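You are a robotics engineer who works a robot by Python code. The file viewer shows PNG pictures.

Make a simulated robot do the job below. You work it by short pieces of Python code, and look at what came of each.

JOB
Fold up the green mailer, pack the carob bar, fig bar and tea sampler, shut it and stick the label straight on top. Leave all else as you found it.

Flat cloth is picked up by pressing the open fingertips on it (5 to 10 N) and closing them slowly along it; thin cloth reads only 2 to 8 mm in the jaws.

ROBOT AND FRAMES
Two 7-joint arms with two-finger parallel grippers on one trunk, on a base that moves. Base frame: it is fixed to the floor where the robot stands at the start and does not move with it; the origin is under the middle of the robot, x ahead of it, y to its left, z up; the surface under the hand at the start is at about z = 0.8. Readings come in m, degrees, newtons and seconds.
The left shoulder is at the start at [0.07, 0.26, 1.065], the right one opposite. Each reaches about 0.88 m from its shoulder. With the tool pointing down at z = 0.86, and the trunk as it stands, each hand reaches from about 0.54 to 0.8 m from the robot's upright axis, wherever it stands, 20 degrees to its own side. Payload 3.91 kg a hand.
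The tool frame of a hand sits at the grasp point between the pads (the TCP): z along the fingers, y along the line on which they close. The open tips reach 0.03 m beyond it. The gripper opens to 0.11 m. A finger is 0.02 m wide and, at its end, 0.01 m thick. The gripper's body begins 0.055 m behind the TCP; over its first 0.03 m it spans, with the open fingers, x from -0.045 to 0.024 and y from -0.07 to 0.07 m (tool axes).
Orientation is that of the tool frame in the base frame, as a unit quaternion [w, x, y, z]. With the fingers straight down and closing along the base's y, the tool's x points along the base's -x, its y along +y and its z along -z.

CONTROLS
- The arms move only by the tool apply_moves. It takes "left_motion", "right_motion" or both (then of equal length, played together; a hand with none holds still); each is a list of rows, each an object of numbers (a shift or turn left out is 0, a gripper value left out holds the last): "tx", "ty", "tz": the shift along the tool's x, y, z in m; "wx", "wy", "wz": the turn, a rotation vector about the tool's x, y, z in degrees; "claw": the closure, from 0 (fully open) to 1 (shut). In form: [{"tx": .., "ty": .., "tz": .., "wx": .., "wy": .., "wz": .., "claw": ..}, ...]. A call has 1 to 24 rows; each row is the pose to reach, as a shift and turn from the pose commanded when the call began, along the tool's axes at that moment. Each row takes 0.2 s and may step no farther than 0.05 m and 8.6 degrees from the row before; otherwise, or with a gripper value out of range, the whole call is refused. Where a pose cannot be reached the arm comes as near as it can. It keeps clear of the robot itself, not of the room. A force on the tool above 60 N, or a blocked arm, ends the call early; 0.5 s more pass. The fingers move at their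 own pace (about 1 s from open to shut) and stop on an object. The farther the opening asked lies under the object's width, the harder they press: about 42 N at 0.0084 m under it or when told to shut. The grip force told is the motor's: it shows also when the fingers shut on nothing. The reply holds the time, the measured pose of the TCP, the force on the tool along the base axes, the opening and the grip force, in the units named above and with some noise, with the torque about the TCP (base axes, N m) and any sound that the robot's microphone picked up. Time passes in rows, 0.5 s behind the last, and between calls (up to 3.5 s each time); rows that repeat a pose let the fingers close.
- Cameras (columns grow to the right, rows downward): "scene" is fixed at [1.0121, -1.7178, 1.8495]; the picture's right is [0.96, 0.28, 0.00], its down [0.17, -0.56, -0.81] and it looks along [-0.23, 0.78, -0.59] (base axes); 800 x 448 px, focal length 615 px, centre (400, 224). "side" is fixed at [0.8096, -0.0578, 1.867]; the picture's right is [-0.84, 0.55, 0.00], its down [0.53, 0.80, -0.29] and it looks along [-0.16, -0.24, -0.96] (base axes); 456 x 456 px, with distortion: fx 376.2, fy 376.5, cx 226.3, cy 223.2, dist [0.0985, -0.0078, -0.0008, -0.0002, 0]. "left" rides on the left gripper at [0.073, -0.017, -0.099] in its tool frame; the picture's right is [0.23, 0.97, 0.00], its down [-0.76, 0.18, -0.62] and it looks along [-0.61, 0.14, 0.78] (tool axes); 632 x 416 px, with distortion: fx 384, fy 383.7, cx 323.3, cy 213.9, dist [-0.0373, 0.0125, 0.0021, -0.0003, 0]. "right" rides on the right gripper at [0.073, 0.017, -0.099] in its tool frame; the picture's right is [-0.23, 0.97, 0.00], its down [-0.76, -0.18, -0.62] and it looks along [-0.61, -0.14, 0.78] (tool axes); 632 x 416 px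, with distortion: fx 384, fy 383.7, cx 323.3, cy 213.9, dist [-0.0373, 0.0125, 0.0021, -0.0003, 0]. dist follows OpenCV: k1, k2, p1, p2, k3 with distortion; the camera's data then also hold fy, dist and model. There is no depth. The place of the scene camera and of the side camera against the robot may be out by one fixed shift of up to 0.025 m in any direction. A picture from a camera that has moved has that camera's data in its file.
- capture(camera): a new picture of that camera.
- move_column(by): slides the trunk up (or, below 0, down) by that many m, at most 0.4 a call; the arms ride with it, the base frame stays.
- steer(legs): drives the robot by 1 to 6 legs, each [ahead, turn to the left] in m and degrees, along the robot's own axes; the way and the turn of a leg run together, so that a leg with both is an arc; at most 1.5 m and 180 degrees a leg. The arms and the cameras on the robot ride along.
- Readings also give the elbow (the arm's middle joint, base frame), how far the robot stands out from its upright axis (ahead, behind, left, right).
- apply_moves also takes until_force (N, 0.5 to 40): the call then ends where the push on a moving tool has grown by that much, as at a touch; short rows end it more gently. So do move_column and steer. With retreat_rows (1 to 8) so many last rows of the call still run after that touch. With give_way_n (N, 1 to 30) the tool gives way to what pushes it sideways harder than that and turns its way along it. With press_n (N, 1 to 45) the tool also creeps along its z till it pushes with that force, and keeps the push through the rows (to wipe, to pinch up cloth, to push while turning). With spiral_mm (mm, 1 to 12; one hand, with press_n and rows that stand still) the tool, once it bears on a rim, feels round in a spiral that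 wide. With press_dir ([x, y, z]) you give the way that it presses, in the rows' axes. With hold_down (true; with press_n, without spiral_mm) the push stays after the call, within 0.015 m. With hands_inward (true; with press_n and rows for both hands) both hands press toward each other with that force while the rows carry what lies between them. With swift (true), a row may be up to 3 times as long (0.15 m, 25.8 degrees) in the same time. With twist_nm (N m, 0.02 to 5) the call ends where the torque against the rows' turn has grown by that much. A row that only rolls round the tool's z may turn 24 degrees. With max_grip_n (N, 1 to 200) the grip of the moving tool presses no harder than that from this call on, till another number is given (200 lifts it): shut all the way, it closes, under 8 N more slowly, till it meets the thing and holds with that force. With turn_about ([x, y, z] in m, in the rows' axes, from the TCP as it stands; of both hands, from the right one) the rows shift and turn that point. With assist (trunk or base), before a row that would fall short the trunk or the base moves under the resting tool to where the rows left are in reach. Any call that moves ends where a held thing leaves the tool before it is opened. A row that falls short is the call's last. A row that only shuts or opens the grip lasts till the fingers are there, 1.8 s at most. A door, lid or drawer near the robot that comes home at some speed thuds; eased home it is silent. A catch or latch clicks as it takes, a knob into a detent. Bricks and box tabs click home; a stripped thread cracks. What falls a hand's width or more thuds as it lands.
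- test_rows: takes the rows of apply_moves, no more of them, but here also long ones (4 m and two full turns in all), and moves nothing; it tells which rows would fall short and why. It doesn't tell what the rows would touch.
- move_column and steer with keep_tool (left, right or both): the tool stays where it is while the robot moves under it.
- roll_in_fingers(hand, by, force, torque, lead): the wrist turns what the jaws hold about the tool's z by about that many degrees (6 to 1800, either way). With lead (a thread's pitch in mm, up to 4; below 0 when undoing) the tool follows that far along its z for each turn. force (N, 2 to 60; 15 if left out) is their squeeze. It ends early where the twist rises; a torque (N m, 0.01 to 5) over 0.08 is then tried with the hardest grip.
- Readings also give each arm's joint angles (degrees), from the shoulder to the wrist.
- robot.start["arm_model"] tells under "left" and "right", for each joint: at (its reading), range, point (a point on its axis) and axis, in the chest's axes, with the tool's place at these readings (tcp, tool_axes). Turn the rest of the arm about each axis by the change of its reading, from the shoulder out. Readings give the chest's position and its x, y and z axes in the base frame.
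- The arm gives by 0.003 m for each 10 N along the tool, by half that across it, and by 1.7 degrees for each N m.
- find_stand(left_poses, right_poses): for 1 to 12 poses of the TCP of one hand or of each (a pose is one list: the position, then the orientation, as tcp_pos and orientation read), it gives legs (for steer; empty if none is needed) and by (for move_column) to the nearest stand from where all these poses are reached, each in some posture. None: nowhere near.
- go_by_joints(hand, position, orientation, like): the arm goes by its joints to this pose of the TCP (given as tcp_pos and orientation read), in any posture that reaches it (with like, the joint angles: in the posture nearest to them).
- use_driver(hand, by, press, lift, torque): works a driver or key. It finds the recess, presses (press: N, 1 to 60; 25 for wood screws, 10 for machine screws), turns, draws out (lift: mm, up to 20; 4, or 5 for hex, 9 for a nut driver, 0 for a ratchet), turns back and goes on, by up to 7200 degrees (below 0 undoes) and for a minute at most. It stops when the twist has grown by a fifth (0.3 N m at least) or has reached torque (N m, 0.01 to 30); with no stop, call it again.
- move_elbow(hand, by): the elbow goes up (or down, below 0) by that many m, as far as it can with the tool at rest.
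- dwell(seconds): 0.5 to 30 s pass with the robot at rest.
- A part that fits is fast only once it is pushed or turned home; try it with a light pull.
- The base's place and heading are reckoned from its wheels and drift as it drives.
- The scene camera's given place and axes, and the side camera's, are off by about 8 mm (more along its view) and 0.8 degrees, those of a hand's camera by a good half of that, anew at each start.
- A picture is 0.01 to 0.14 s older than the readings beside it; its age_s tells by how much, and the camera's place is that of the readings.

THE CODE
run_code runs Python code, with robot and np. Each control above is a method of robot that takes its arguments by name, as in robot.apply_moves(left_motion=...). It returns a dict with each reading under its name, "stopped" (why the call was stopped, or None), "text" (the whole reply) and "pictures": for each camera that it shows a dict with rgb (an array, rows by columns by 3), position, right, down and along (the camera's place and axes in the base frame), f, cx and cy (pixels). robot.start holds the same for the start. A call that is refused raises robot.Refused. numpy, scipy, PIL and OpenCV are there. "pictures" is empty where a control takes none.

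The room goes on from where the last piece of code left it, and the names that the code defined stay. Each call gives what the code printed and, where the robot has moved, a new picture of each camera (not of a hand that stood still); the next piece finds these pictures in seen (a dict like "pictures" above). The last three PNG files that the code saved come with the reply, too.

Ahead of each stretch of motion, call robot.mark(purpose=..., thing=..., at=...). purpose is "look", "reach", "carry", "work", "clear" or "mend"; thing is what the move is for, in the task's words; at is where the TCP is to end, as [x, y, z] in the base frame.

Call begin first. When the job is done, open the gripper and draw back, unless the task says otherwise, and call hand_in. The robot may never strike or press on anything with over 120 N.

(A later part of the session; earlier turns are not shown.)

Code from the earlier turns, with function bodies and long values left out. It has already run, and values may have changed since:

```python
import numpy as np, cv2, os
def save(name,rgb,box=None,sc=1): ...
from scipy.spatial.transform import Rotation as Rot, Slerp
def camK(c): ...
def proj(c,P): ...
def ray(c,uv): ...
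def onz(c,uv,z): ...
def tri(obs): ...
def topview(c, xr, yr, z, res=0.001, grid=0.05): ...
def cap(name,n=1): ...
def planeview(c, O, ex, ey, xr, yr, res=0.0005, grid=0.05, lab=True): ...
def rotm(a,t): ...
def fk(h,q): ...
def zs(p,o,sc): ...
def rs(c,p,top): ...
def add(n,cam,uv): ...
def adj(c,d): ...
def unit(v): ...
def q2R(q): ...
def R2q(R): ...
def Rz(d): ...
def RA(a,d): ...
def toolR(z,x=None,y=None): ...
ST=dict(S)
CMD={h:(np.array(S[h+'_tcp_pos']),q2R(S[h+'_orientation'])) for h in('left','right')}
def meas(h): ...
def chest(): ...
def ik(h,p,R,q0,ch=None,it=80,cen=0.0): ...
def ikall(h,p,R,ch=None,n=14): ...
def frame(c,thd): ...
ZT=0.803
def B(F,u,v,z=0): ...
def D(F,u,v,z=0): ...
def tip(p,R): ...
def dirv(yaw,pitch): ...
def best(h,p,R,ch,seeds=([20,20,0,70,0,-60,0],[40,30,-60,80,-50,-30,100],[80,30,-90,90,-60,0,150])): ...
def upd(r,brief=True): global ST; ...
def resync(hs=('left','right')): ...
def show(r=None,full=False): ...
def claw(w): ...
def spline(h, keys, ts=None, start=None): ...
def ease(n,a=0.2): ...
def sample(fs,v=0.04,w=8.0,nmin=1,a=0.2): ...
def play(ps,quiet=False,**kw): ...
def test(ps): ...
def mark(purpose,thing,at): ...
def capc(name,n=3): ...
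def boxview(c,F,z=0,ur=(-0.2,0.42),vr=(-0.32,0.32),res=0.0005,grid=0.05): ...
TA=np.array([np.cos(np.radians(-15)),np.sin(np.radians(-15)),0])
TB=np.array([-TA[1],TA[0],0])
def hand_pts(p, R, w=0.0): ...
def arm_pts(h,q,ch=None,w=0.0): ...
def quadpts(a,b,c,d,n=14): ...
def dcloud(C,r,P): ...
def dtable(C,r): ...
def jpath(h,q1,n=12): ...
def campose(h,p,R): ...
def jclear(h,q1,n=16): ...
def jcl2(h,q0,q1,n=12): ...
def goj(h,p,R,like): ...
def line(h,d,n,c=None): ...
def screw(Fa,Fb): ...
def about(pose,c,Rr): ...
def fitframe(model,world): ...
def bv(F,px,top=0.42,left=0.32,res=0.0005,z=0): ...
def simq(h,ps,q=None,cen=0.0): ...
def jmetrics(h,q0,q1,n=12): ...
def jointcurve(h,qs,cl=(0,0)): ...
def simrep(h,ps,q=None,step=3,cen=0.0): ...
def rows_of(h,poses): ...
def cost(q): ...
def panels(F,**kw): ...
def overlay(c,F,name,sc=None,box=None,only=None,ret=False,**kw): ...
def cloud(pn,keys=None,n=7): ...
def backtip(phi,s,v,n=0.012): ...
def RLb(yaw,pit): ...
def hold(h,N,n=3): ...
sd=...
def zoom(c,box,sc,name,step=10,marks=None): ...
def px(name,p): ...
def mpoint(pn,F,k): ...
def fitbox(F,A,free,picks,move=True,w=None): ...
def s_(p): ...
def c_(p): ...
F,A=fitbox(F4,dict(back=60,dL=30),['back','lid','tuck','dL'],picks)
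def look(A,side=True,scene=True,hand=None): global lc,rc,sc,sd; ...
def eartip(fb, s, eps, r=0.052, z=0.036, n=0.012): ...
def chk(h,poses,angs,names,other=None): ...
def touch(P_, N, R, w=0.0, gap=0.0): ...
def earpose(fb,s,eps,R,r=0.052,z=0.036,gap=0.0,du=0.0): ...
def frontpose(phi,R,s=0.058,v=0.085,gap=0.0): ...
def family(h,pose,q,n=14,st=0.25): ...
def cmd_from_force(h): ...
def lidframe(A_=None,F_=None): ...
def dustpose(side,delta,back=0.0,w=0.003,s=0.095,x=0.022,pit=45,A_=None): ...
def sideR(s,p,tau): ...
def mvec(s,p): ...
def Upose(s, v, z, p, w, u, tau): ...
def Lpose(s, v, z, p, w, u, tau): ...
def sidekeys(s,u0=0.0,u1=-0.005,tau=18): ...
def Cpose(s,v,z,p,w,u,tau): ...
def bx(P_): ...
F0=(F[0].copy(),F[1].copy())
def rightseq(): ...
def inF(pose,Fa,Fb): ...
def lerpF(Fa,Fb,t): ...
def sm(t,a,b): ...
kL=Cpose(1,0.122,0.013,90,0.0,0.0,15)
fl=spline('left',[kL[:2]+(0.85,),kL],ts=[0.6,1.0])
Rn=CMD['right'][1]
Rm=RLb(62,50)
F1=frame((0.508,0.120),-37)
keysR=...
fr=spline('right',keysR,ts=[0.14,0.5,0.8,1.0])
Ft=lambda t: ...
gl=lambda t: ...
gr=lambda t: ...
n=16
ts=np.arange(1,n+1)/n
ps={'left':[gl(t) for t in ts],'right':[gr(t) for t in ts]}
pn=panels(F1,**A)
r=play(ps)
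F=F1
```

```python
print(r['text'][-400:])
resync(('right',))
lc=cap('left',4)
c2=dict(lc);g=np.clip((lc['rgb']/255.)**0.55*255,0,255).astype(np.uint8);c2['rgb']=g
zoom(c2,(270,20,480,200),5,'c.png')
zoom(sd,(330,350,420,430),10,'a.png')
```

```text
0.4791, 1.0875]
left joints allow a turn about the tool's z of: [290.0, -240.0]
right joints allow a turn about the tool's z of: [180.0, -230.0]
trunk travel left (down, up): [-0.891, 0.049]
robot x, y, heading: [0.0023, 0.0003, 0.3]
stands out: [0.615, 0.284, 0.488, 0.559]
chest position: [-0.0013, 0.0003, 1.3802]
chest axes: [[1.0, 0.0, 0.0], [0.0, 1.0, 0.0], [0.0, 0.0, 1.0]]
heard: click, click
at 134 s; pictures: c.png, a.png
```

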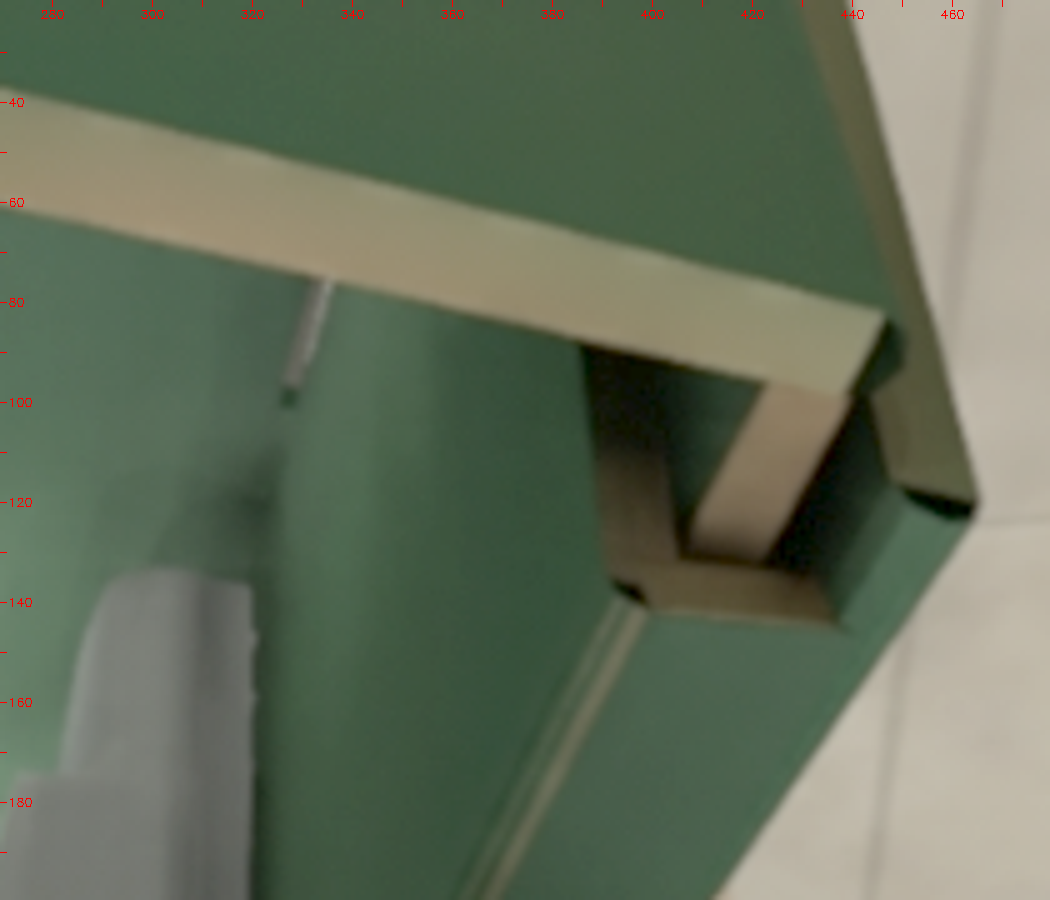

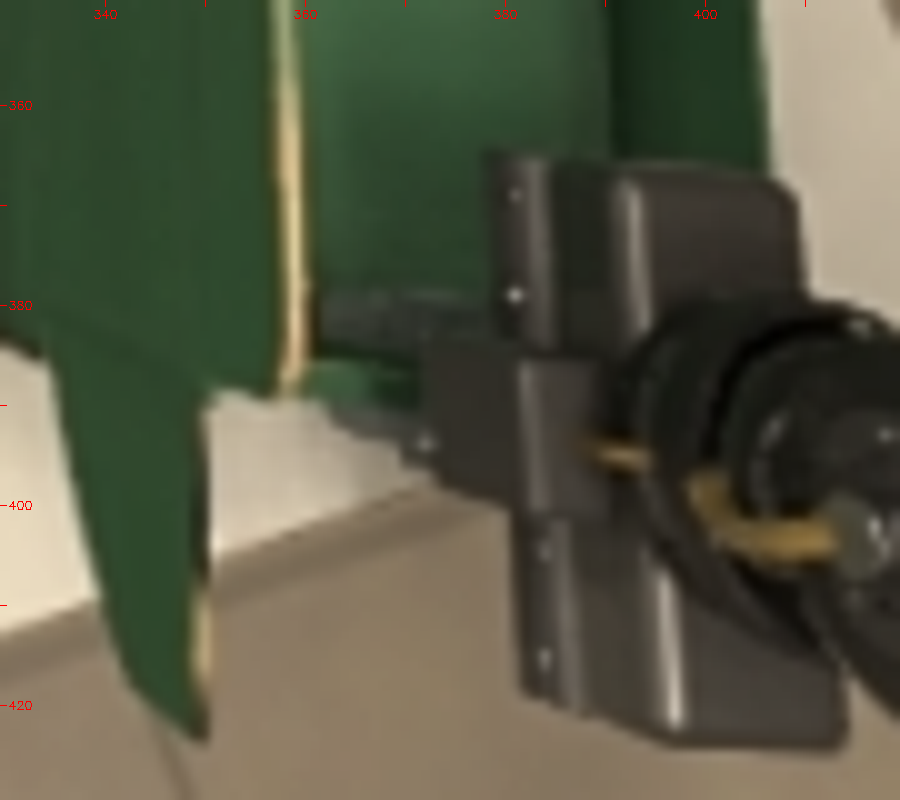

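```python
A.update(back=88.5,front=88,tuck=-8)
s=-1
eb=[0,20,45,70,95,120,142];kb=[earpose(1,s,e,RLb(85-27*e/142,32),du=0.001)+(1,) for e in eb]
ret=[earpose(1,s,118,RLb(58,33),z=0.038,gap=0.004,du=0.001),tip(B(F,0.012,-0.155,0.052),RLb(60,35)),tip(B(F,-0.035,-0.212,0.058),RLb(54,35)),tip(B(F,-0.092,-0.212,0.046),RLb(44,33))]
ef=[0,20,45,70,95,120,143];kf=[earpose(-1,s,e,RLb(38+44*e/143,32),du=0.001)+(1,) for e in ef]
kf0=earpose(-1,s,0,RLb(39,32),r=0.057,gap=0.008,du=0.001)+(1,)
fA=spline('right',[earpose(1,s,0,RLb(85,32),r=0.06,gap=0.004,du=0.001)]+kb[1:])
pA=sample({'right':fA},v=0.017,w=8)['right']
fB=spline('right',ret+[kf0],start=pA[-1]);pB=sample({'right':fB},v=0.035,w=8)['right']
fC=spline('right',kf[1:],start=pB[-1]);pC=sample({'right':fC},v=0.017,w=8)['right']
print(len(pA),len(pB),len(pC))
nm=['dR','eBR','eFR','front','back','sR','iR']
chk('right',kb,[{'eBR':e} for e in eb],nm)
print();chk('right',pB,[{'eBR':93}]*len(pB),nm)
print();chk('right',kf,[{'eBR':93,'eFR':e} for e in ef],nm)
print(simrep('right',pA+pB+pC,cen=0.1,step=4)[:2])
r=test({'right':pA+pB+pC})
```

```text
14 10 13
{'eBR': 0} {'dR': 0.054, 'eBR': -0.006, 'eFR': 0.111, 'front': 0.155, 'back': 0.049, 'sR': 0.033, 'iR': 0.04} table 0.021
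{'eBR': 20} {'dR': 0.055, 'eBR': -0.001, 'eFR': 0.09, 'front': 0.138, 'back': 0.051, 'sR': 0.032, 'iR': 0.038} table 0.021
{'eBR': 45} {'dR': 0.056, 'eBR': 0.002, 'eFR': 0.061, 'front': 0.112, 'back': 0.049, 'sR': 0.032, 'iR': 0.034} table 0.021
{'eBR': 70} {'dR': 0.057, 'eBR': 0.004, 'eFR': 0.034, 'front': 0.081, 'back': 0.047, 'sR': 0.032, 'iR': 0.023} table 0.021
{'eBR': 95} {'dR': 0.057, 'eBR': 0.005, 'eFR': 0.015, 'front': 0.049, 'back': 0.044, 'sR': 0.032, 'iR': 0.019} table 0.021
{'eBR': 120} {'dR': 0.043, 'eBR': 0.005, 'eFR': 0.011, 'front': 0.023, 'back': 0.04, 'sR': 0.032, 'iR': 0.019} table 0.021
{'eBR': 142} {'dR': 0.034, 'eBR': 0.006, 'eFR': 0.012, 'front': 0.016, 'back': 0.032, 'sR': 0.022, 'iR': 0.019} table 0.021

{'eBR': 93} {'dR': 0.042, 'eBR': -0.011, 'eFR': 0.011, 'front': 0.015, 'back': 0.036, 'sR': 0.027, 'iR': 0.021} table 0.023
{'eBR': 93} {'dR': 0.058, 'eBR': -0.005, 'eFR': 0.009, 'front': 0.028, 'back': 0.047, 'sR': 0.037, 'iR': 0.028} table 0.031
{'eBR': 93} {'dR': 0.066, 'eBR': 0.023, 'eFR': 0.022, 'front': 0.057, 'back': 0.063, 'sR': 0.046, 'iR': 0.041} table 0.048
{'eBR': 93} {'dR': 0.085, 'eBR': 0.049, 'eFR': 0.036, 'front': 0.08, 'back': 0.089, 'sR': 0.051, 'iR': 0.051} table 0.053
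{'eBR': 93} {'dR': 0.111, 'eBR': 0.079, 'eFR': 0.042, 'front': 0.087, 'back': 0.12, 'sR': 0.054, 'iR': 0.054} table 0.056
{'eBR': 93} {'dR': 0.137, 'eBR': 0.105, 'eFR': 0.034, 'front': 0.094, 'back': 0.148, 'sR': 0.057, 'iR': 0.055} table 0.056
{'eBR': 93} {'dR': 0.168, 'eBR': 0.126, 'eFR': 0.018, 'front': 0.093, 'back': 0.177, 'sR': 0.054, 'iR': 0.05} table 0.056
{'eBR': 93} {'dR': 0.188, 'eBR': 0.135, 'eFR': 0.017, 'front': 0.084, 'back': 0.193, 'sR': 0.048, 'iR': 0.045} table 0.059
{'eBR': 93} {'dR': 0.189, 'eBR': 0.126, 'eFR': 0.011, 'front': 0.065, 'back': 0.189, 'sR': 0.04, 'iR': 0.041} table 0.053
{'eBR': 93} {'dR': 0.186, 'eBR': 0.118, 'eFR': 0.011, 'front': 0.053, 'back': 0.184, 'sR': 0.037, 'iR': 0.042} table 0.047

{'eBR': 93, 'eFR': 0} {'dR': 0.178, 'eBR': 0.109, 'eFR': 0.003, 'front': 0.046, 'back': 0.175, 'sR': 0.034, 'iR': 0.041} table 0.042
{'eBR': 93, 'eFR': 20} {'dR': 0.159, 'eBR': 0.093, 'eFR': 0.003, 'front': 0.044, 'back': 0.156, 'sR': 0.032, 'iR': 0.038} table 0.035
{'eBR': 93, 'eFR': 45} {'dR': 0.134, 'eBR': 0.068, 'eFR': 0.004, 'front': 0.042, 'back': 0.13, 'sR': 0.032, 'iR': 0.043} table 0.034
{'eBR': 93, 'eFR': 70} {'dR': 0.116, 'eBR': 0.045, 'eFR': 0.004, 'front': 0.041, 'back': 0.11, 'sR': 0.032, 'iR': 0.029} table 0.034
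{'eBR': 93, 'eFR': 95} {'dR': 0.096, 'eBR': 0.027, 'eFR': 0.005, 'front': 0.037, 'back': 0.098, 'sR': 0.032, 'iR': 0.019} table 0.034
{'eBR': 93, 'eFR': 120} {'dR': 0.075, 'eBR': 0.024, 'eFR': 0.005, 'front': 0.03, 'back': 0.094, 'sR': 0.034, 'iR': 0.02} table 0.027
{'eBR': 93, 'eFR': 143} {'dR': 0.065, 'eBR': 0.033, 'eFR': 0.004, 'front': 0.018, 'back': 0.079, 'sR': 0.036, 'iR': 0.02} table 0.022
   0 [ 18.  39. -68.  98.   1. -16.  37.] 0.0000 [ 0.18 -0.48  1.09] card 0.058 table 0.024
   4 [ 14.  32. -65.  98.   4. -22.  32.] 0.0000 [ 0.16 -0.43  1.06] card 0.088 table 0.021
   8 [  7.  19. -65.  97.  22. -32.  19.] 0.0000 [ 0.13 -0.36  1.02] card 0.178 table 0.021
   12 [  9.   8. -65.  87.  34. -34.  15.] 0.0000 [ 0.14 -0.28  1.01] card 0.194 table 0.021
   16 [  4.  14. -67. 100.  39. -40.  10.] 0.0000 [ 0.11 -0.33  1.01] card 0.212 table 0.048
   20 [-18.   6. -64. 105.  57. -24. -11.] 0.0000 [-0.03 -0.27  1.01] card 0.255 table 0.053
   24 [-19.  -8. -60.  89.  59. -13.  -8.] 0.0000 [-0.04 -0.18  1.02] card 0.306 table 0.040
   28 [ -9.   4. -62.  96.  46. -26.  -3.] 0.0000 [ 0.02 -0.26  1.  ] card 0.261 table 0.034
   32 [  2.  12. -64.  96.  26. -32.  10.] 0.0000 [ 0.1  -0.31  1.01] card 0.222 table 0.034
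   36 [  9.  14. -66.  93.  11. -30.  18.] 0.0000 [ 0.14 -0.32  1.01] card 0.187 table 0.022
(0.05351757209784164, np.float64(1.991312290229027e-05))
every row is in reach
at 134 s; pictures: scene, side
```

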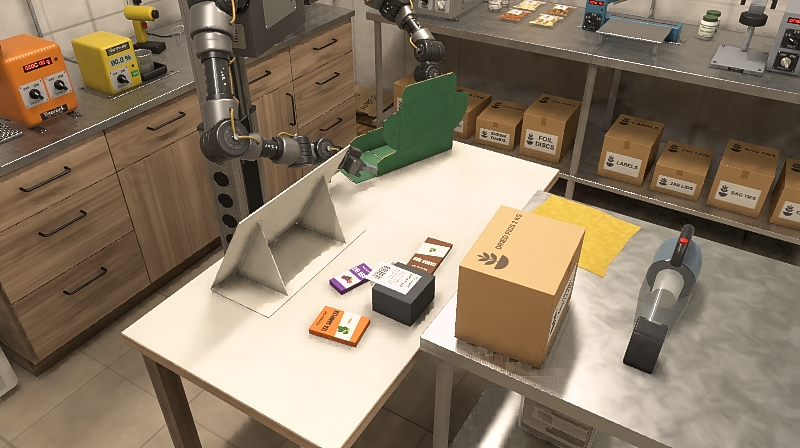

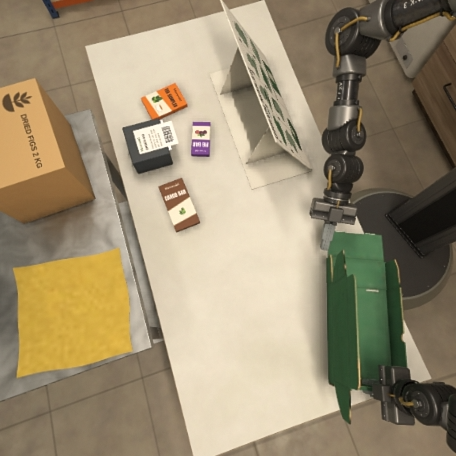

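```python
kb=[earpose(1,s,e,RLb(85-24*e/142,32),du=0.001)+(1,) for e in eb]
fA=spline('right',[earpose(1,s,0,RLb(85,32),r=0.06,gap=0.005,du=0.001)]+kb[1:])
pA=sample({'right':fA},v=0.017,w=8)['right']
ret[0]=earpose(1,s,118,RLb(61,33),z=0.038,gap=0.004,du=0.001)
fB=spline('right',ret+[kf0],start=pA[-1]);pB=sample({'right':fB},v=0.035,w=8)['right']
mark('work','green mailer: fold the back right ear',pA[-1][0])
r=play({'right':pA})
sd1=capc('side')
if not r['stopped']:
    mark('reach','green mailer: front right ear',pB[-1][0])
    r=play({'right':pB})
A['eBR']=93
look(A,hand='right')
overlay(sd1,F,'b.png',**{**A,'eBR':142})
```

```text
t 137.5 stopped: None
right joints allow a turn about the tool's z of: [120.0, -260.0]
left tip [0.581  0.2178 0.8164] err [-0.5  0.5  0.3] 0.4 F [1.8, 0.8, -0.9] T [0.01, 0.04, 0.15] open 0.0087 42.1 q [62, 28, -96, 70, -46, -17, 88] elb [0.3725, 0.4104, 1.2106]
right tip [0.4922 0.0263 0.8407] err [ 2.4 -1.1  1.6] 0.4 F [-1.4, -1.4, -0.1] T [-0.01, 0.02, -0.01] open 0.0002 32.7 q [13, 11, -70, 87, 32, -35, 21] elb [0.1634, -0.3015, 1.0151]
t 140.0 stopped: None
right joints allow a turn about the tool's z of: [0.0, -170.0]
left tip [0.581  0.2176 0.8165] err [-0.5  0.2  0.5] 0.2 F [0.1, 0.2, -1.0] T [0.12, -0.08, 0.02] open 0.0087 42.2 q [62, 28, -96, 70, -46, -17, 88] elb [0.3764, 0.4147, 1.2131]
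right tip [0.3254 0.0374 0.8387] err [ 2.3 -0.3 -0.3] 0.1 F [-0.5, -1.0, -0.4] T [0.01, 0.0, 0.03] open 0.0002 32.7 q [-14, -6, -69, 86, 68, -16, -4] elb [-0.0117, -0.1901, 1.0181]
at 140 s; pictures: scene, right, side, a.png, c.png, b.png
```

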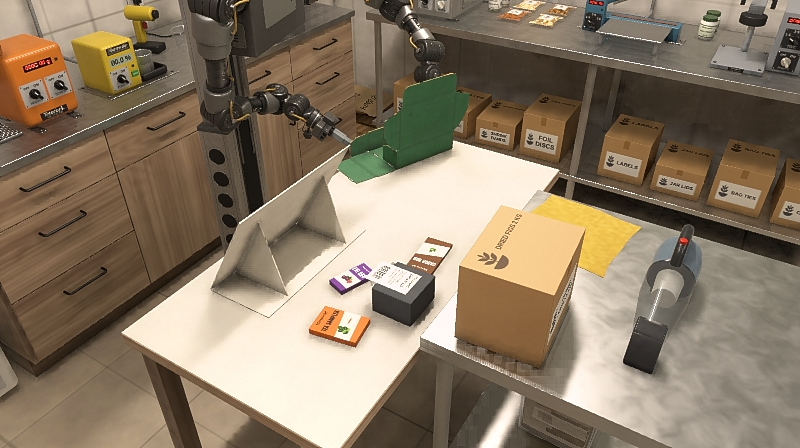

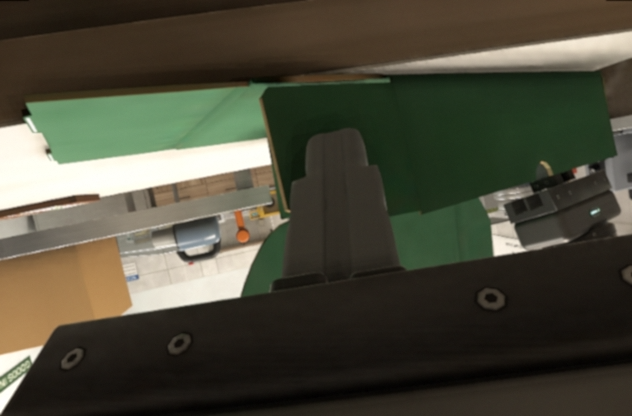

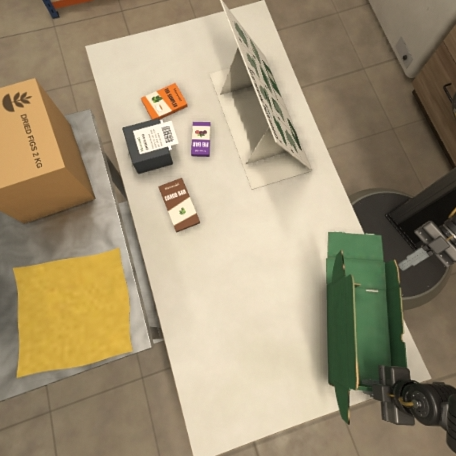

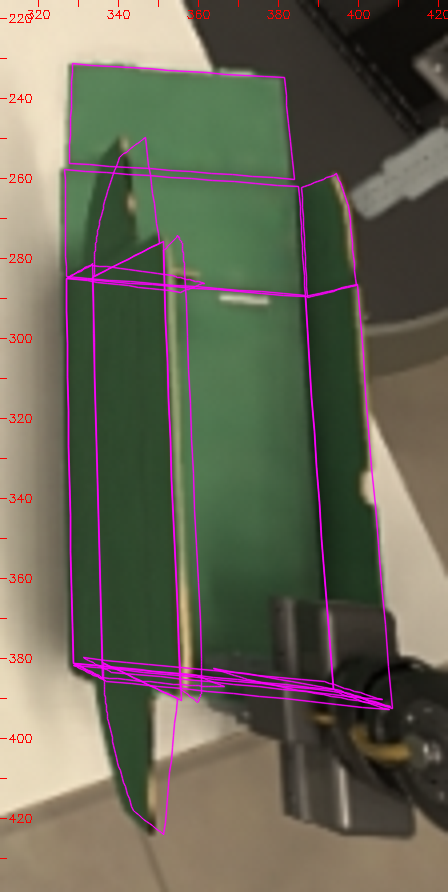

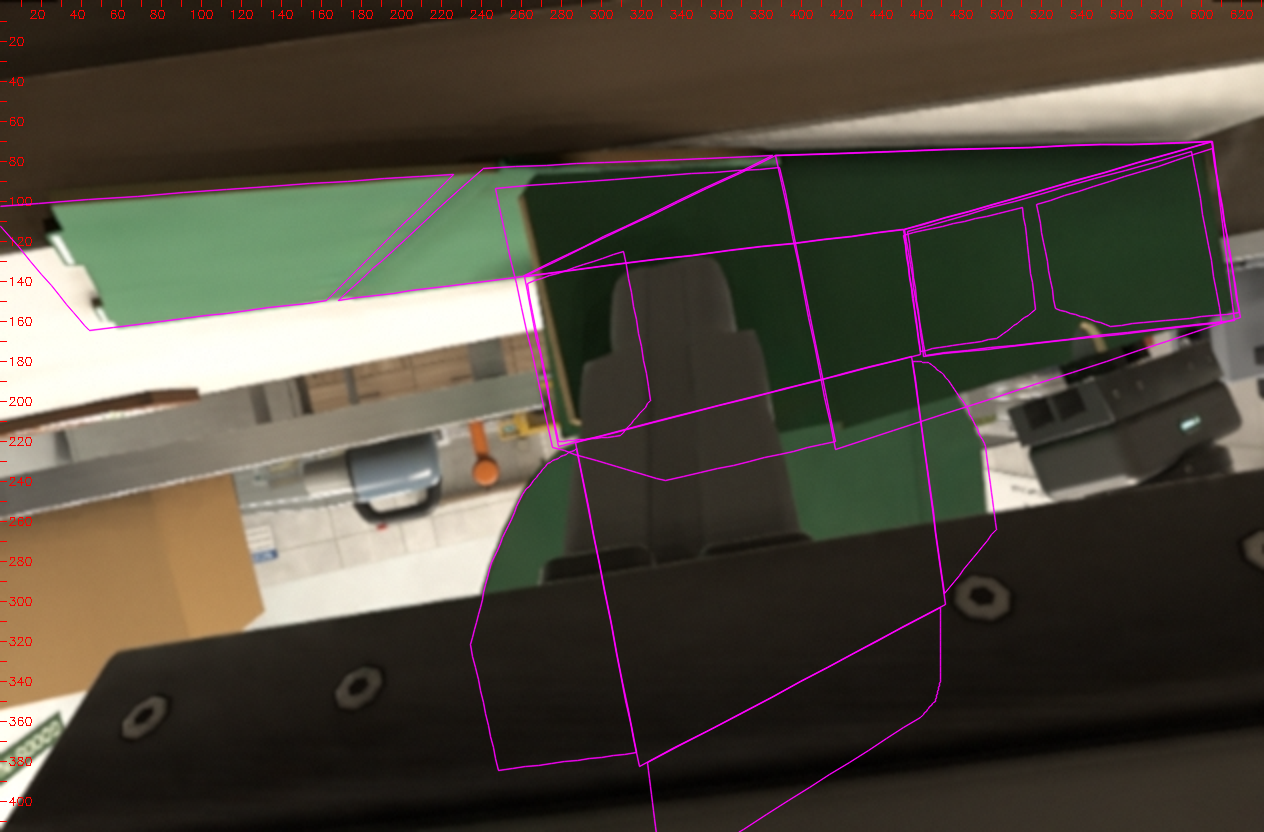

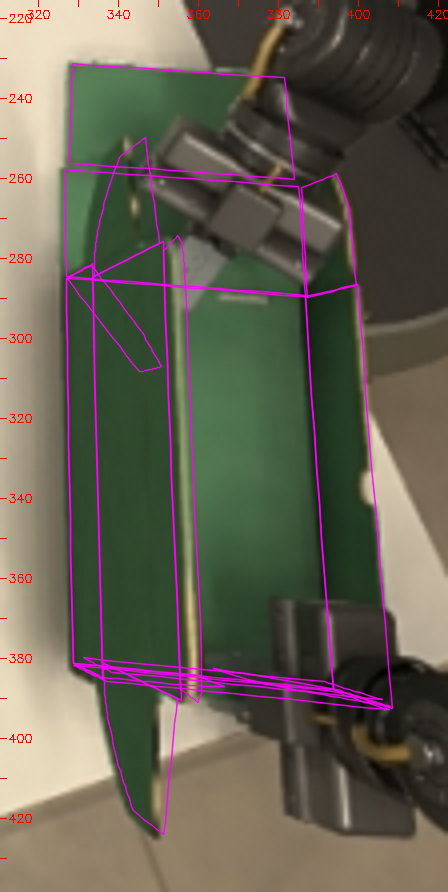

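```python
A.update(eBR=86,lid=-3,tuck=-5)
zoom(sd,(350,270,400,305),20,'a.png',step=5)
g=sd['rgb'].astype(float).sum(2)
sub=g[286:295,367:377];w_=np.clip(sub-np.median(sub,axis=0),0,None);rows=(w_*np.arange(286,295)[:,None]).sum(0)/w_.sum(0)
print([bx(np.ravel(onz(sd,np.array([367+i,rows[i]]),ZT-0.001))).round(4) for i in (1,4,8)])
u0=-0.054
kin=[earpose(-1,s,118,RLb(80,33),z=0.038,gap=0.004,du=0.001)+(1,),tip(B(F,-0.03,-0.175,0.058),toolR(D(F,*dirv(77,32)),x=D(F,-0.45,0,-1)))+(1,),
     tip(B(F,-0.045,-0.26,0.056),toolR(D(F,*dirv(73,29)),x=D(F,-1,0,-0.35)))+(1,),Upose(s,0.298,0.025,26,0,u0,18),Upose(s,0.293,-0.008,24,0,u0,18),Upose(s,0.264,-0.019,22,0,u0,18)]
fC=spline('right',kf[1:]);pC=sample({'right':fC},v=0.017,w=8)['right']
fD=spline('right',kin,start=pC[-1]);pD=sample({'right':fD},v=0.035,w=8.3)['right']
print(len(pC),len(pD))
chk('right',pD,[{'eFR':93}]*len(pD),['dR','eBR','eFR','front','sR','iR'])
print(simrep('right',pC+pD,cen=0.1,step=4)[:2])
r=test({'right':pC+pD})
```

```text
[array([-0.0305, -0.1167, -0.001 ]), array([-0.0385, -0.117 , -0.001 ]), array([-0.0491, -0.1163, -0.001 ])]
13 19
{'eFR': 93} {'dR': 0.066, 'eBR': 0.03, 'eFR': -0.01, 'front': 0.023, 'sR': 0.039, 'iR': 0.021} table 0.023
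{'eFR': 93} {'dR': 0.066, 'eBR': 0.023, 'eFR': -0.003, 'front': 0.035, 'sR': 0.035, 'iR': 0.023} table 0.026
{'eFR': 93} {'dR': 0.072, 'eBR': 0.018, 'eFR': -0.0, 'front': 0.043, 'sR': 0.037, 'iR': 0.027} table 0.032
{'eFR': 93} {'dR': 0.085, 'eBR': 0.024, 'eFR': 0.016, 'front': 0.049, 'sR': 0.042, 'iR': 0.035} table 0.043
{'eFR': 93} {'dR': 0.101, 'eBR': 0.037, 'eFR': 0.031, 'front': 0.054, 'sR': 0.048, 'iR': 0.044} table 0.050
{'eFR': 93} {'dR': 0.11, 'eBR': 0.051, 'eFR': 0.045, 'front': 0.061, 'sR': 0.052, 'iR': 0.053} table 0.054
{'eFR': 93} {'dR': 0.117, 'eBR': 0.065, 'eFR': 0.06, 'front': 0.071, 'sR': 0.052, 'iR': 0.053} table 0.054
{'eFR': 93} {'dR': 0.126, 'eBR': 0.079, 'eFR': 0.074, 'front': 0.082, 'sR': 0.052, 'iR': 0.052} table 0.054
{'eFR': 93} {'dR': 0.135, 'eBR': 0.092, 'eFR': 0.087, 'front': 0.094, 'sR': 0.055, 'iR': 0.051} table 0.053
{'eFR': 93} {'dR': 0.144, 'eBR': 0.105, 'eFR': 0.1, 'front': 0.105, 'sR': 0.06, 'iR': 0.051} table 0.052
{'eFR': 93} {'dR': 0.152, 'eBR': 0.118, 'eFR': 0.114, 'front': 0.117, 'sR': 0.068, 'iR': 0.05} table 0.052
{'eFR': 93} {'dR': 0.161, 'eBR': 0.131, 'eFR': 0.128, 'front': 0.13, 'sR': 0.077, 'iR': 0.049} table 0.052
{'eFR': 93} {'dR': 0.172, 'eBR': 0.146, 'eFR': 0.142, 'front': 0.144, 'sR': 0.087, 'iR': 0.047} table 0.052
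{'eFR': 93} {'dR': 0.19, 'eBR': 0.166, 'eFR': 0.161, 'front': 0.162, 'sR': 0.098, 'iR': 0.04} table 0.048
{'eFR': 93} {'dR': 0.207, 'eBR': 0.18, 'eFR': 0.175, 'front': 0.176, 'sR': 0.104, 'iR': 0.034} table 0.042
{'eFR': 93} {'dR': 0.219, 'eBR': 0.179, 'eFR': 0.175, 'front': 0.175, 'sR': 0.098, 'iR': 0.021} table 0.033
{'eFR': 93} {'dR': 0.222, 'eBR': 0.172, 'eFR': 0.167, 'front': 0.167, 'sR': 0.09, 'iR': 0.014} table 0.028
{'eFR': 93} {'dR': 0.214, 'eBR': 0.158, 'eFR': 0.152, 'front': 0.152, 'sR': 0.075, 'iR': 0.008} table 0.022
{'eFR': 93} {'dR': 0.21, 'eBR': 0.151, 'eFR': 0.144, 'front': 0.144, 'sR': 0.067, 'iR': 0.006} table 0.019
   0 [-17.  -7. -64.  88.  63. -15.  -6.] 0.0000 [-0.03 -0.19  1.02] card 0.306 table 0.040
   4 [ -9.   4. -62.  96.  47. -26.  -3.] 0.0000 [ 0.02 -0.26  1.  ] card 0.261 table 0.034
   8 [  2.  12. -65.  95.  26. -31.  10.] 0.0000 [ 0.1  -0.31  1.01] card 0.221 table 0.034
   12 [  9.  14. -66.  92.  11. -30.  18.] 0.0000 [ 0.14 -0.32  1.01] card 0.187 table 0.022
   16 [  4.  19. -63. 102.  14. -34.  22.] 0.0000 [ 0.11 -0.36  1.02] card 0.197 table 0.042
   20 [ -6.  24. -59. 110.  18. -30.  44.] 0.0000 [ 0.05 -0.39  1.02] card 0.197 table 0.041
   24 [-14.  28. -58. 113.  23. -23.  67.] 0.0000 [ 0.   -0.42  1.04] card 0.191 table 0.033
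   28 [-18.  28. -60.  98.  29.  -0.  92.] 0.0000 [-0.02 -0.42  1.05] card 0.178 table 0.037
   31 [-15.  23. -60.  88.  27.   5.  94.] 0.0000 [-0.01 -0.38  1.03] card 0.186 table 0.018
(0.17827879561998947, np.float64(1.8423358093483102e-05))
every row is in reach
at 140 s; pictures: scene, side, a.png
```

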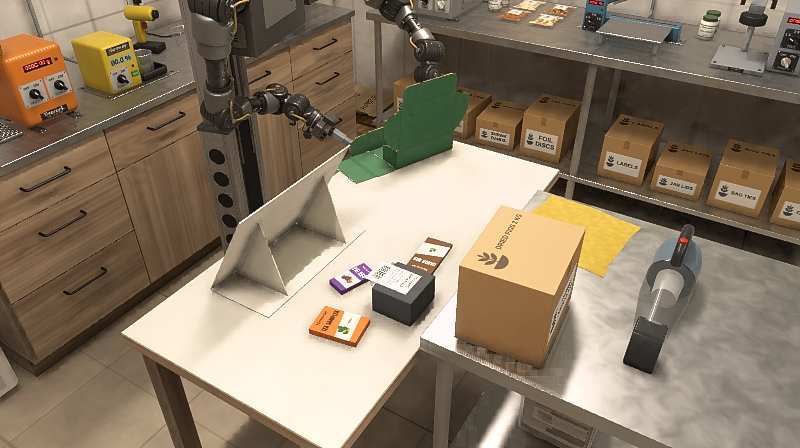

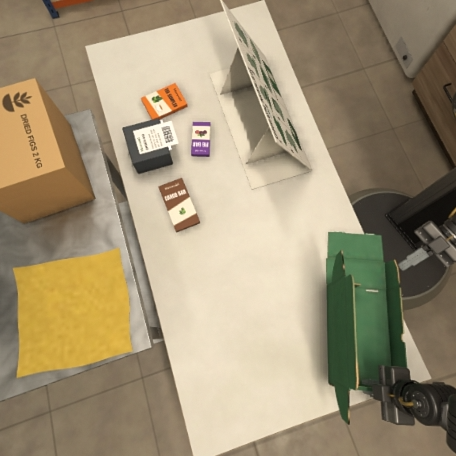

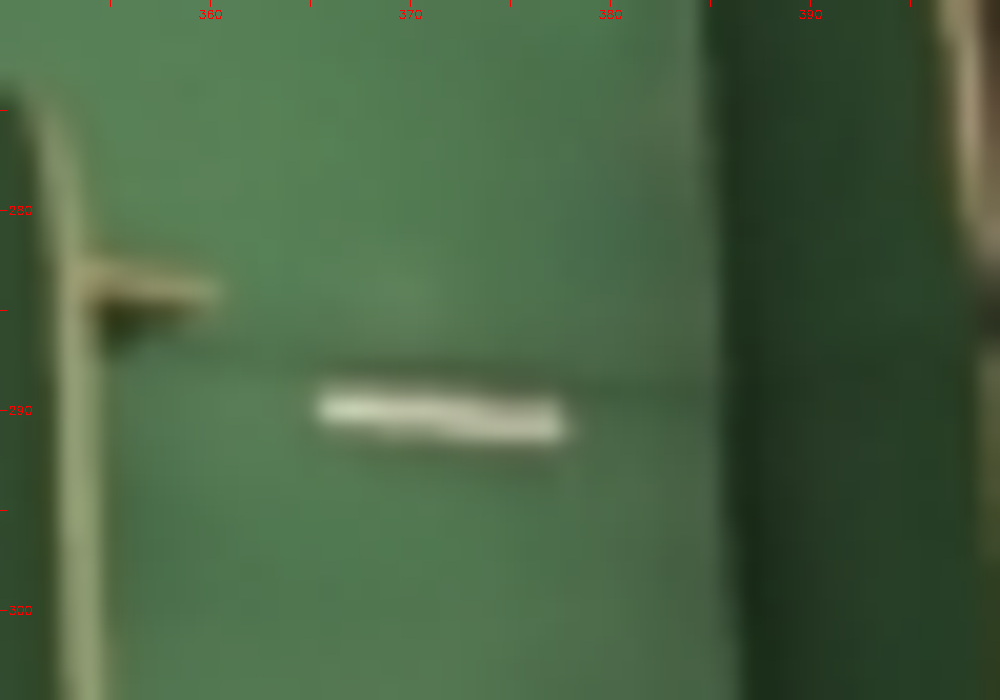

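```python
F=(B(F1,0.0015,0.0015,0),F1[1])
kf=[earpose(-1,s,e,RLb(38+44*e/143,32),du=0.001)+(1,) for e in [0,20,45,70,95,120,143]]
u0=-0.048
kin=[earpose(-1,s,118,RLb(80,33),z=0.038,gap=0.004,du=0.001)+(1,),tip(B(F,-0.03,-0.175,0.058),toolR(D(F,*dirv(77,32)),x=D(F,-0.45,0,-1)))+(1,),
     tip(B(F,-0.042,-0.26,0.056),toolR(D(F,*dirv(73,29)),x=D(F,-1,0,-0.35)))+(1,),Upose(s,0.299,0.025,26,0,u0,18),Upose(s,0.294,-0.008,24,0,u0,18),Upose(s,0.264,-0.019,22,0,u0,18)]
fC=spline('right',kf[1:]);pC=sample({'right':fC},v=0.017,w=8)['right']
fD=spline('right',kin,start=pC[-1]);pD=sample({'right':fD},v=0.035,w=8.3)['right']
mark('work','green mailer: fold the front right ear',pC[-1][0])
r=play({'right':pC})
if not r['stopped']:
    mark('reach','green mailer: right side flap',pD[-1][0])
    r=play({'right':pD})
A['eFR']=92
look(A,hand='right')
```

```text
t 143.3 stopped: None
right joints allow a turn about the tool's z of: [140.0, -240.0]
left tip [0.5805 0.2187 0.8164] err [-1.   1.3  0.4] 0.4 F [0.8, 3.4, -0.3] T [0.12, -0.04, -0.29] open 0.0087 41.8 q [62, 28, -97, 71, -46, -17, 88] elb [0.373, 0.4143, 1.2134]
right tip [0.4299 0.0729 0.8394] err [ 1.9 -2.2  0.4] 0.2 F [-2.2, -3.5, 0.3] T [-0.02, 0.01, 0.02] open 0.0002 32.5 q [11, 14, -67, 92, 11, -30, 19] elb [0.1529, -0.3232, 1.0153]
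t 147.7 stopped: None
right joints allow a turn about the tool's z of: [110.0, -290.0]
left tip [0.5806 0.2168 0.8168] err [-0.9 -0.6  0.8] 0.2 F [-0.2, -0.1, -0.9] T [0.14, -0.05, 0.03] open 0.0087 42.3 q [62, 28, -96, 70, -46, -17, 88] elb [0.3737, 0.4108, 1.2109]
right tip [ 0.3134 -0.0621  0.7791] err [ 1.6  1.1 -0.4] 0.2 F [0.0, 0.5, -0.5] T [-0.03, 0.01, -0.02] open 0.0002 32.8 q [-18, 21, -52, 89, 20, 6, 91] elb [-0.0225, -0.3727, 1.0288]
at 148 s; pictures: scene, right, side, a.png, b.png, c.png
```

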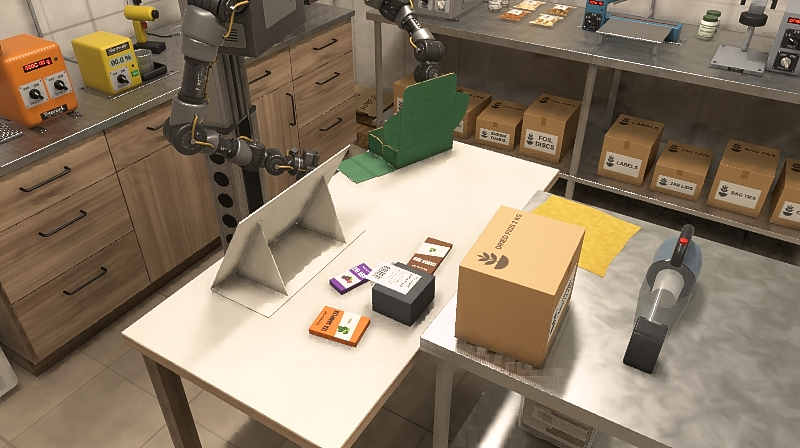

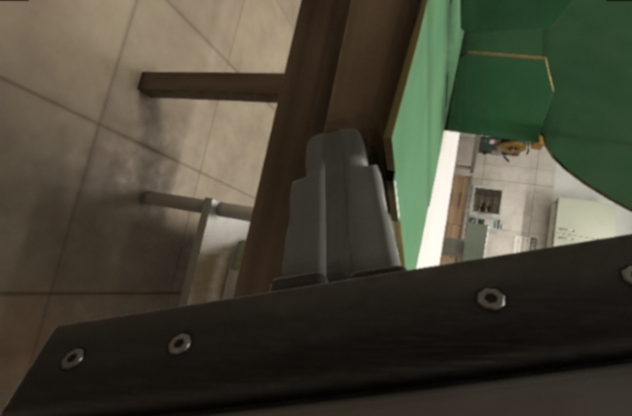

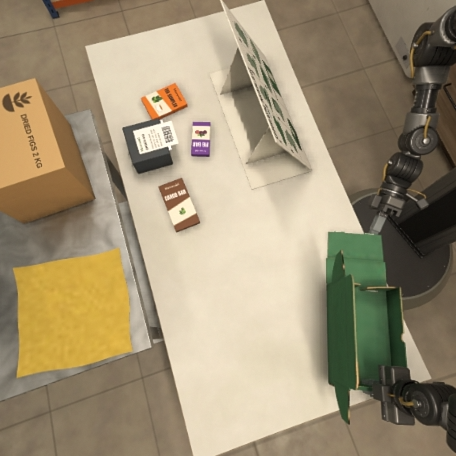

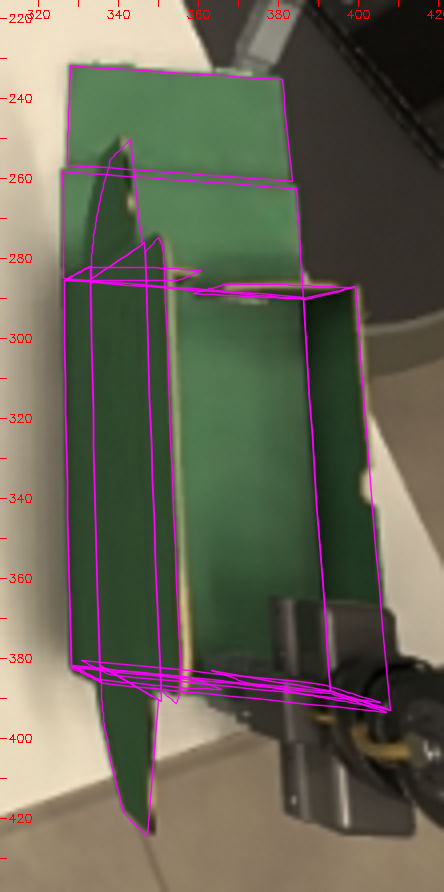

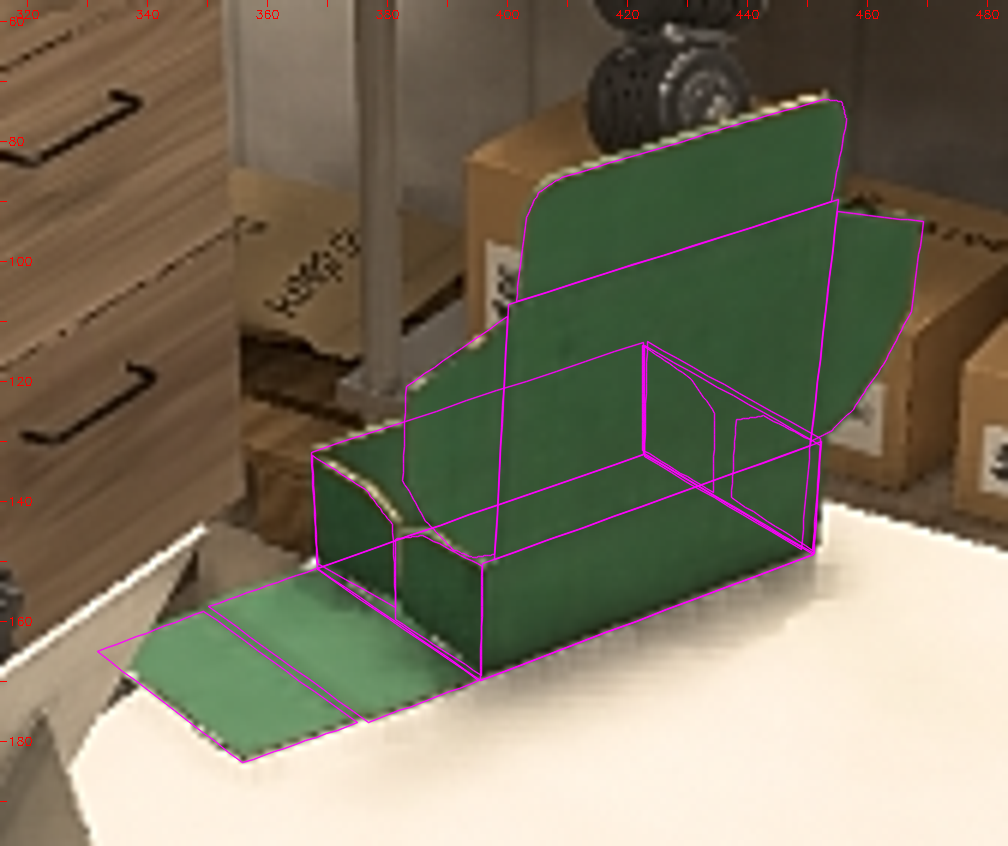

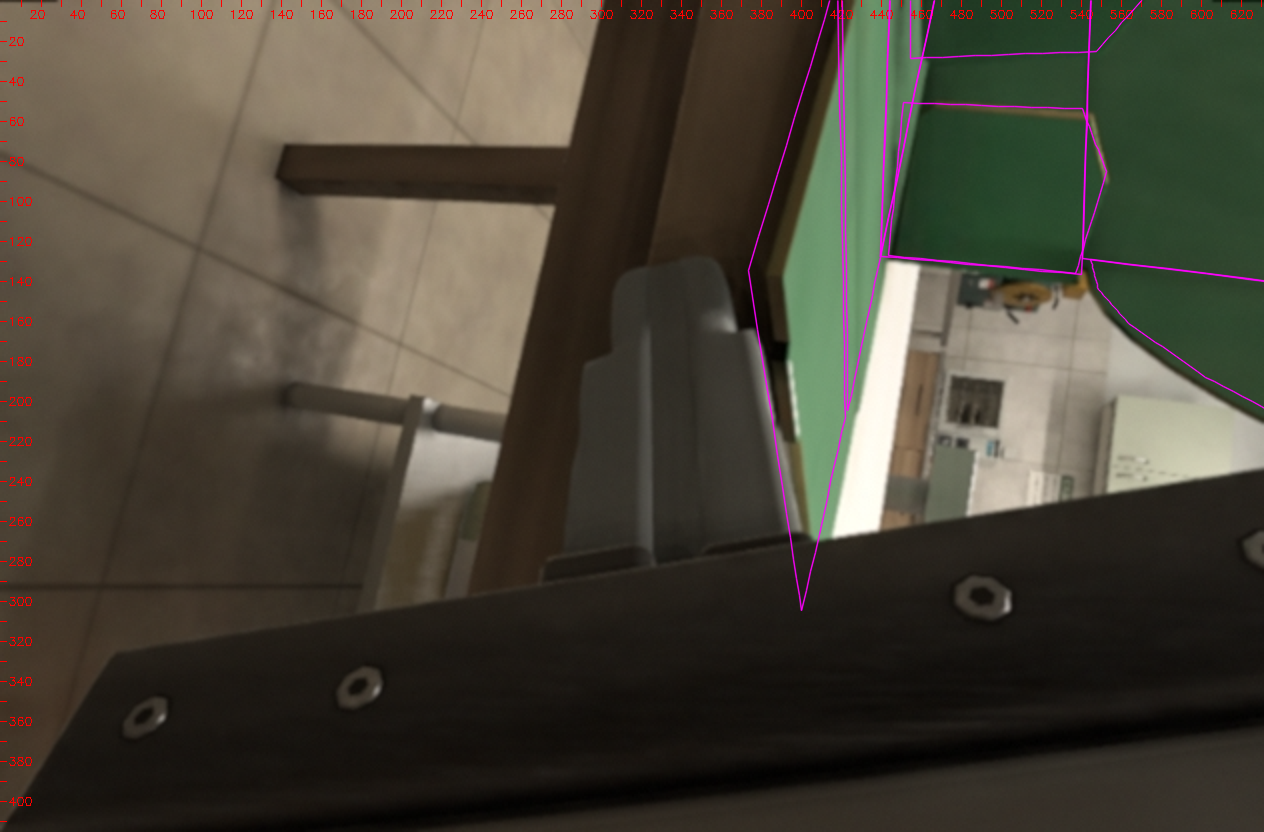

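```python
A.update(eFR=92,lid=-2.5,tuck=-4)
tau=18;u1=-0.005
k_up=[Upose(s,0.258,-0.002,22,0,-0.048,tau),Upose(s,0.250,0.032,22,0,-0.042,tau),Upose(s,0.229,0.078,23,0.018,-0.028,tau),Upose(s,0.190,0.111,24,0.05,-0.014,tau),Upose(s,0.142,0.123,25,0.07,u1,tau),
      Lpose(s,0.133,0.052,27,0.07,u1,19),Lpose(s,0.1262,0.05,40,0.066,u1,20)]
def roll(phi,r,p,tau,vo=0.1256,u=-0.003):
    f=np.radians(phi);v=0.1176-r*np.sin(f)-0.001*np.cos(f);z=0.076-r*np.cos(f)+0.001*np.sin(f)
    w=(vo-v)/np.sin(np.radians(p));zl=z-w*np.cos(np.radians(p))
    return Lpose(s,vo,zl,p,w,u,tau)
k_ov=[Lpose(s,0.1258,0.05,58,0.062,u1,21),roll(70,0.052,76,22),roll(48,0.058,85,21),roll(32,0.061,90,20)]
k_cl=[roll(20,0.061,90,20),roll(10,0.061,91,20),roll(0,0.061,92,20)]
for k in k_ov+k_cl: print(bx(k[0]+0.03*k[1][:,2]).round(4),round(0.11*(1-k[2]),4))
pU=sample({'right':spline('right',k_up)},v=0.022,w=6)['right']
pO=sample({'right':spline('right',k_ov,start=pU[-1])},v=0.010,w=5.5)['right']
print(len(pU),len(pO))
oth=arm_pts('left',np.array(ST['left_joint angles']),w=0.009)
chk('right',k_up+k_ov+k_cl,[{}]*14,['dR','lid','back','front'],oth)
print(simrep('right',pU+pO+k_cl,cen=0.1,step=4)[:2])
r=test({'right':pU+pO+k_cl})
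```

```text
[-0.005  -0.1012  0.0664] 0.062
[-0.003  -0.0978  0.052 ] 0.059
[-0.003  -0.1     0.0357] 0.052
[-0.003  -0.105   0.0248] 0.0412
[-0.003  -0.1107  0.019 ] 0.0298
[-0.003  -0.1159  0.0163] 0.0196
[-0.003  -0.1212  0.0152] 0.009
17 12
{} {'dR': 0.194, 'lid': 0.206, 'back': 0.186, 'front': 0.139} table 0.010 other 0.322
{} {'dR': 0.171, 'lid': 0.188, 'back': 0.177, 'front': 0.132} table 0.022 other 0.305
{} {'dR': 0.133, 'lid': 0.159, 'back': 0.153, 'front': 0.118} table 0.049 other 0.276
{} {'dR': 0.099, 'lid': 0.123, 'back': 0.122, 'front': 0.1} table 0.053 other 0.236
{} {'dR': 0.085, 'lid': 0.092, 'back': 0.099, 'front': 0.088} table 0.048 other 0.189
{} {'dR': 0.085, 'lid': 0.085, 'back': 0.084, 'front': 0.068} table 0.045 other 0.149
{} {'dR': 0.082, 'lid': 0.084, 'back': 0.082, 'front': 0.063} table 0.045 other 0.129
{} {'dR': 0.083, 'lid': 0.083, 'back': 0.082, 'front': 0.059} table 0.048 other 0.116
{} {'dR': 0.083, 'lid': 0.08, 'back': 0.08, 'front': 0.054} table 0.045 other 0.097
{} {'dR': 0.081, 'lid': 0.081, 'back': 0.079, 'front': 0.045} table 0.034 other 0.081
{} {'dR': 0.078, 'lid': 0.078, 'back': 0.079, 'front': 0.039} table 0.026 other 0.078
{} {'dR': 0.078, 'lid': 0.078, 'back': 0.079, 'front': 0.035} table 0.021 other 0.084
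{} {'dR': 0.078, 'lid': 0.078, 'back': 0.078, 'front': 0.033} table 0.018 other 0.087
{} {'dR': 0.078, 'lid': 0.078, 'back': 0.079, 'front': 0.031} table 0.016 other 0.090
   0 [-18.  21. -52.  90.  21.   5.  91.] 0.0000 [-0.02 -0.37  1.03] card 0.181 table 0.013
   4 [-16.  25. -55. 104.  24.  -7.  89.] 0.0000 [-0.01 -0.4   1.04] card 0.195 table 0.015
   8 [ -8.  22. -56. 109.  23. -22.  88.] 0.0000 [ 0.04 -0.38  1.02] card 0.207 table 0.055
   12 [ -1.  12. -58. 102.  25. -30.  85.] 0.0000 [ 0.08 -0.31  1.  ] card 0.234 table 0.053
   16 [  4.   8. -62. 102.  32. -46.  77.] 0.0000 [ 0.11 -0.29  1.  ] card 0.217 table 0.051
   20 [ 12.   3. -69.  98.  50. -65.  64.] 0.0000 [ 0.16 -0.25  1.01] card 0.189 table 0.051
   24 [ 27.  -1. -81.  87.  46. -90.  75.] 0.0000 [ 0.24 -0.22  1.05] card 0.158 table 0.046
   28 [ 26.  -7. -72.  75.  30. -97.  77.] 0.0000 [ 0.24 -0.18  1.05] card 0.183 table 0.026
   31 [ 25.  -6. -72.  76.  26. -98.  79.] 0.0000 [ 0.24 -0.19  1.05] card 0.178 table 0.016
(0.15535597473622015, np.float64(1.7486111615293463e-05))
every row is in reach
at 148 s; pictures: scene, side
```

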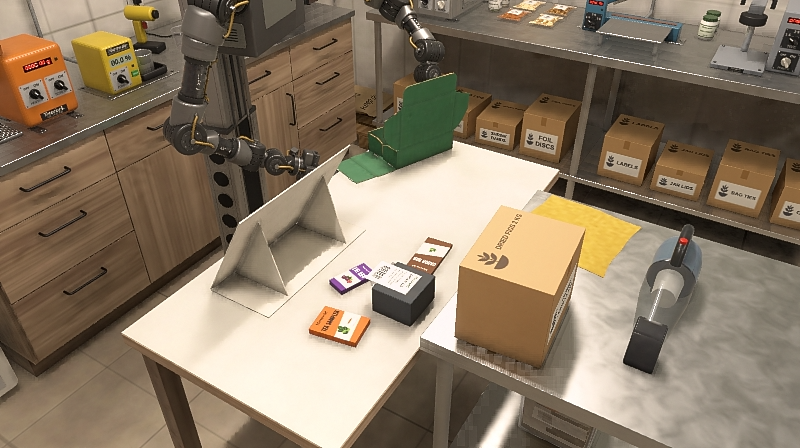

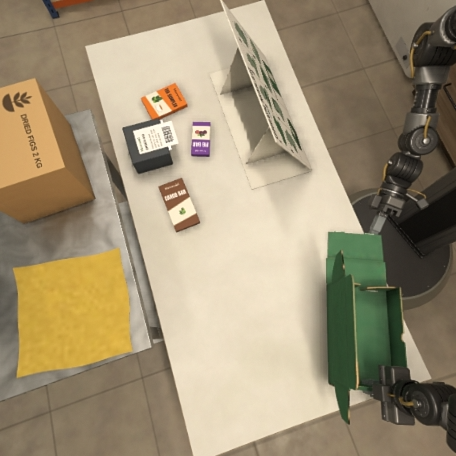

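```python
mark('work','green mailer: stand up the right side wall',pU[-1][0])
r=play({'right':pU})
A.update(sR=88,r1R=25,r2R=30,eBR=89)
look(A,hand='right')
```

```text
t 151.8 stopped: None
right joints allow a turn about the tool's z of: [60.0, -340.0] | heard: click, click, click, click, click, click
left tip [0.5807 0.2185 0.8161] err [-0.8  0.9  0.1] 0.3 F [0.5, 1.4, -1.7] T [0.26, -0.01, 0.0] open 0.0087 42.1 q [62, 28, -97, 70, -47, -17, 88] elb [0.3737, 0.4108, 1.2109]
right tip [0.4439 0.0373 0.8805] err [ 2.3 -0.4  2.1] 0.5 F [-1.9, -0.3, 2.2] T [0.07, -0.05, 0.02] open 0.0663 0.8 q [-2, 4, -52, 102, 27, -44, 71] elb [0.0763, -0.2641, 1.0023]
at 152 s; pictures: scene, right, side, a.png, b.png, c.png
```

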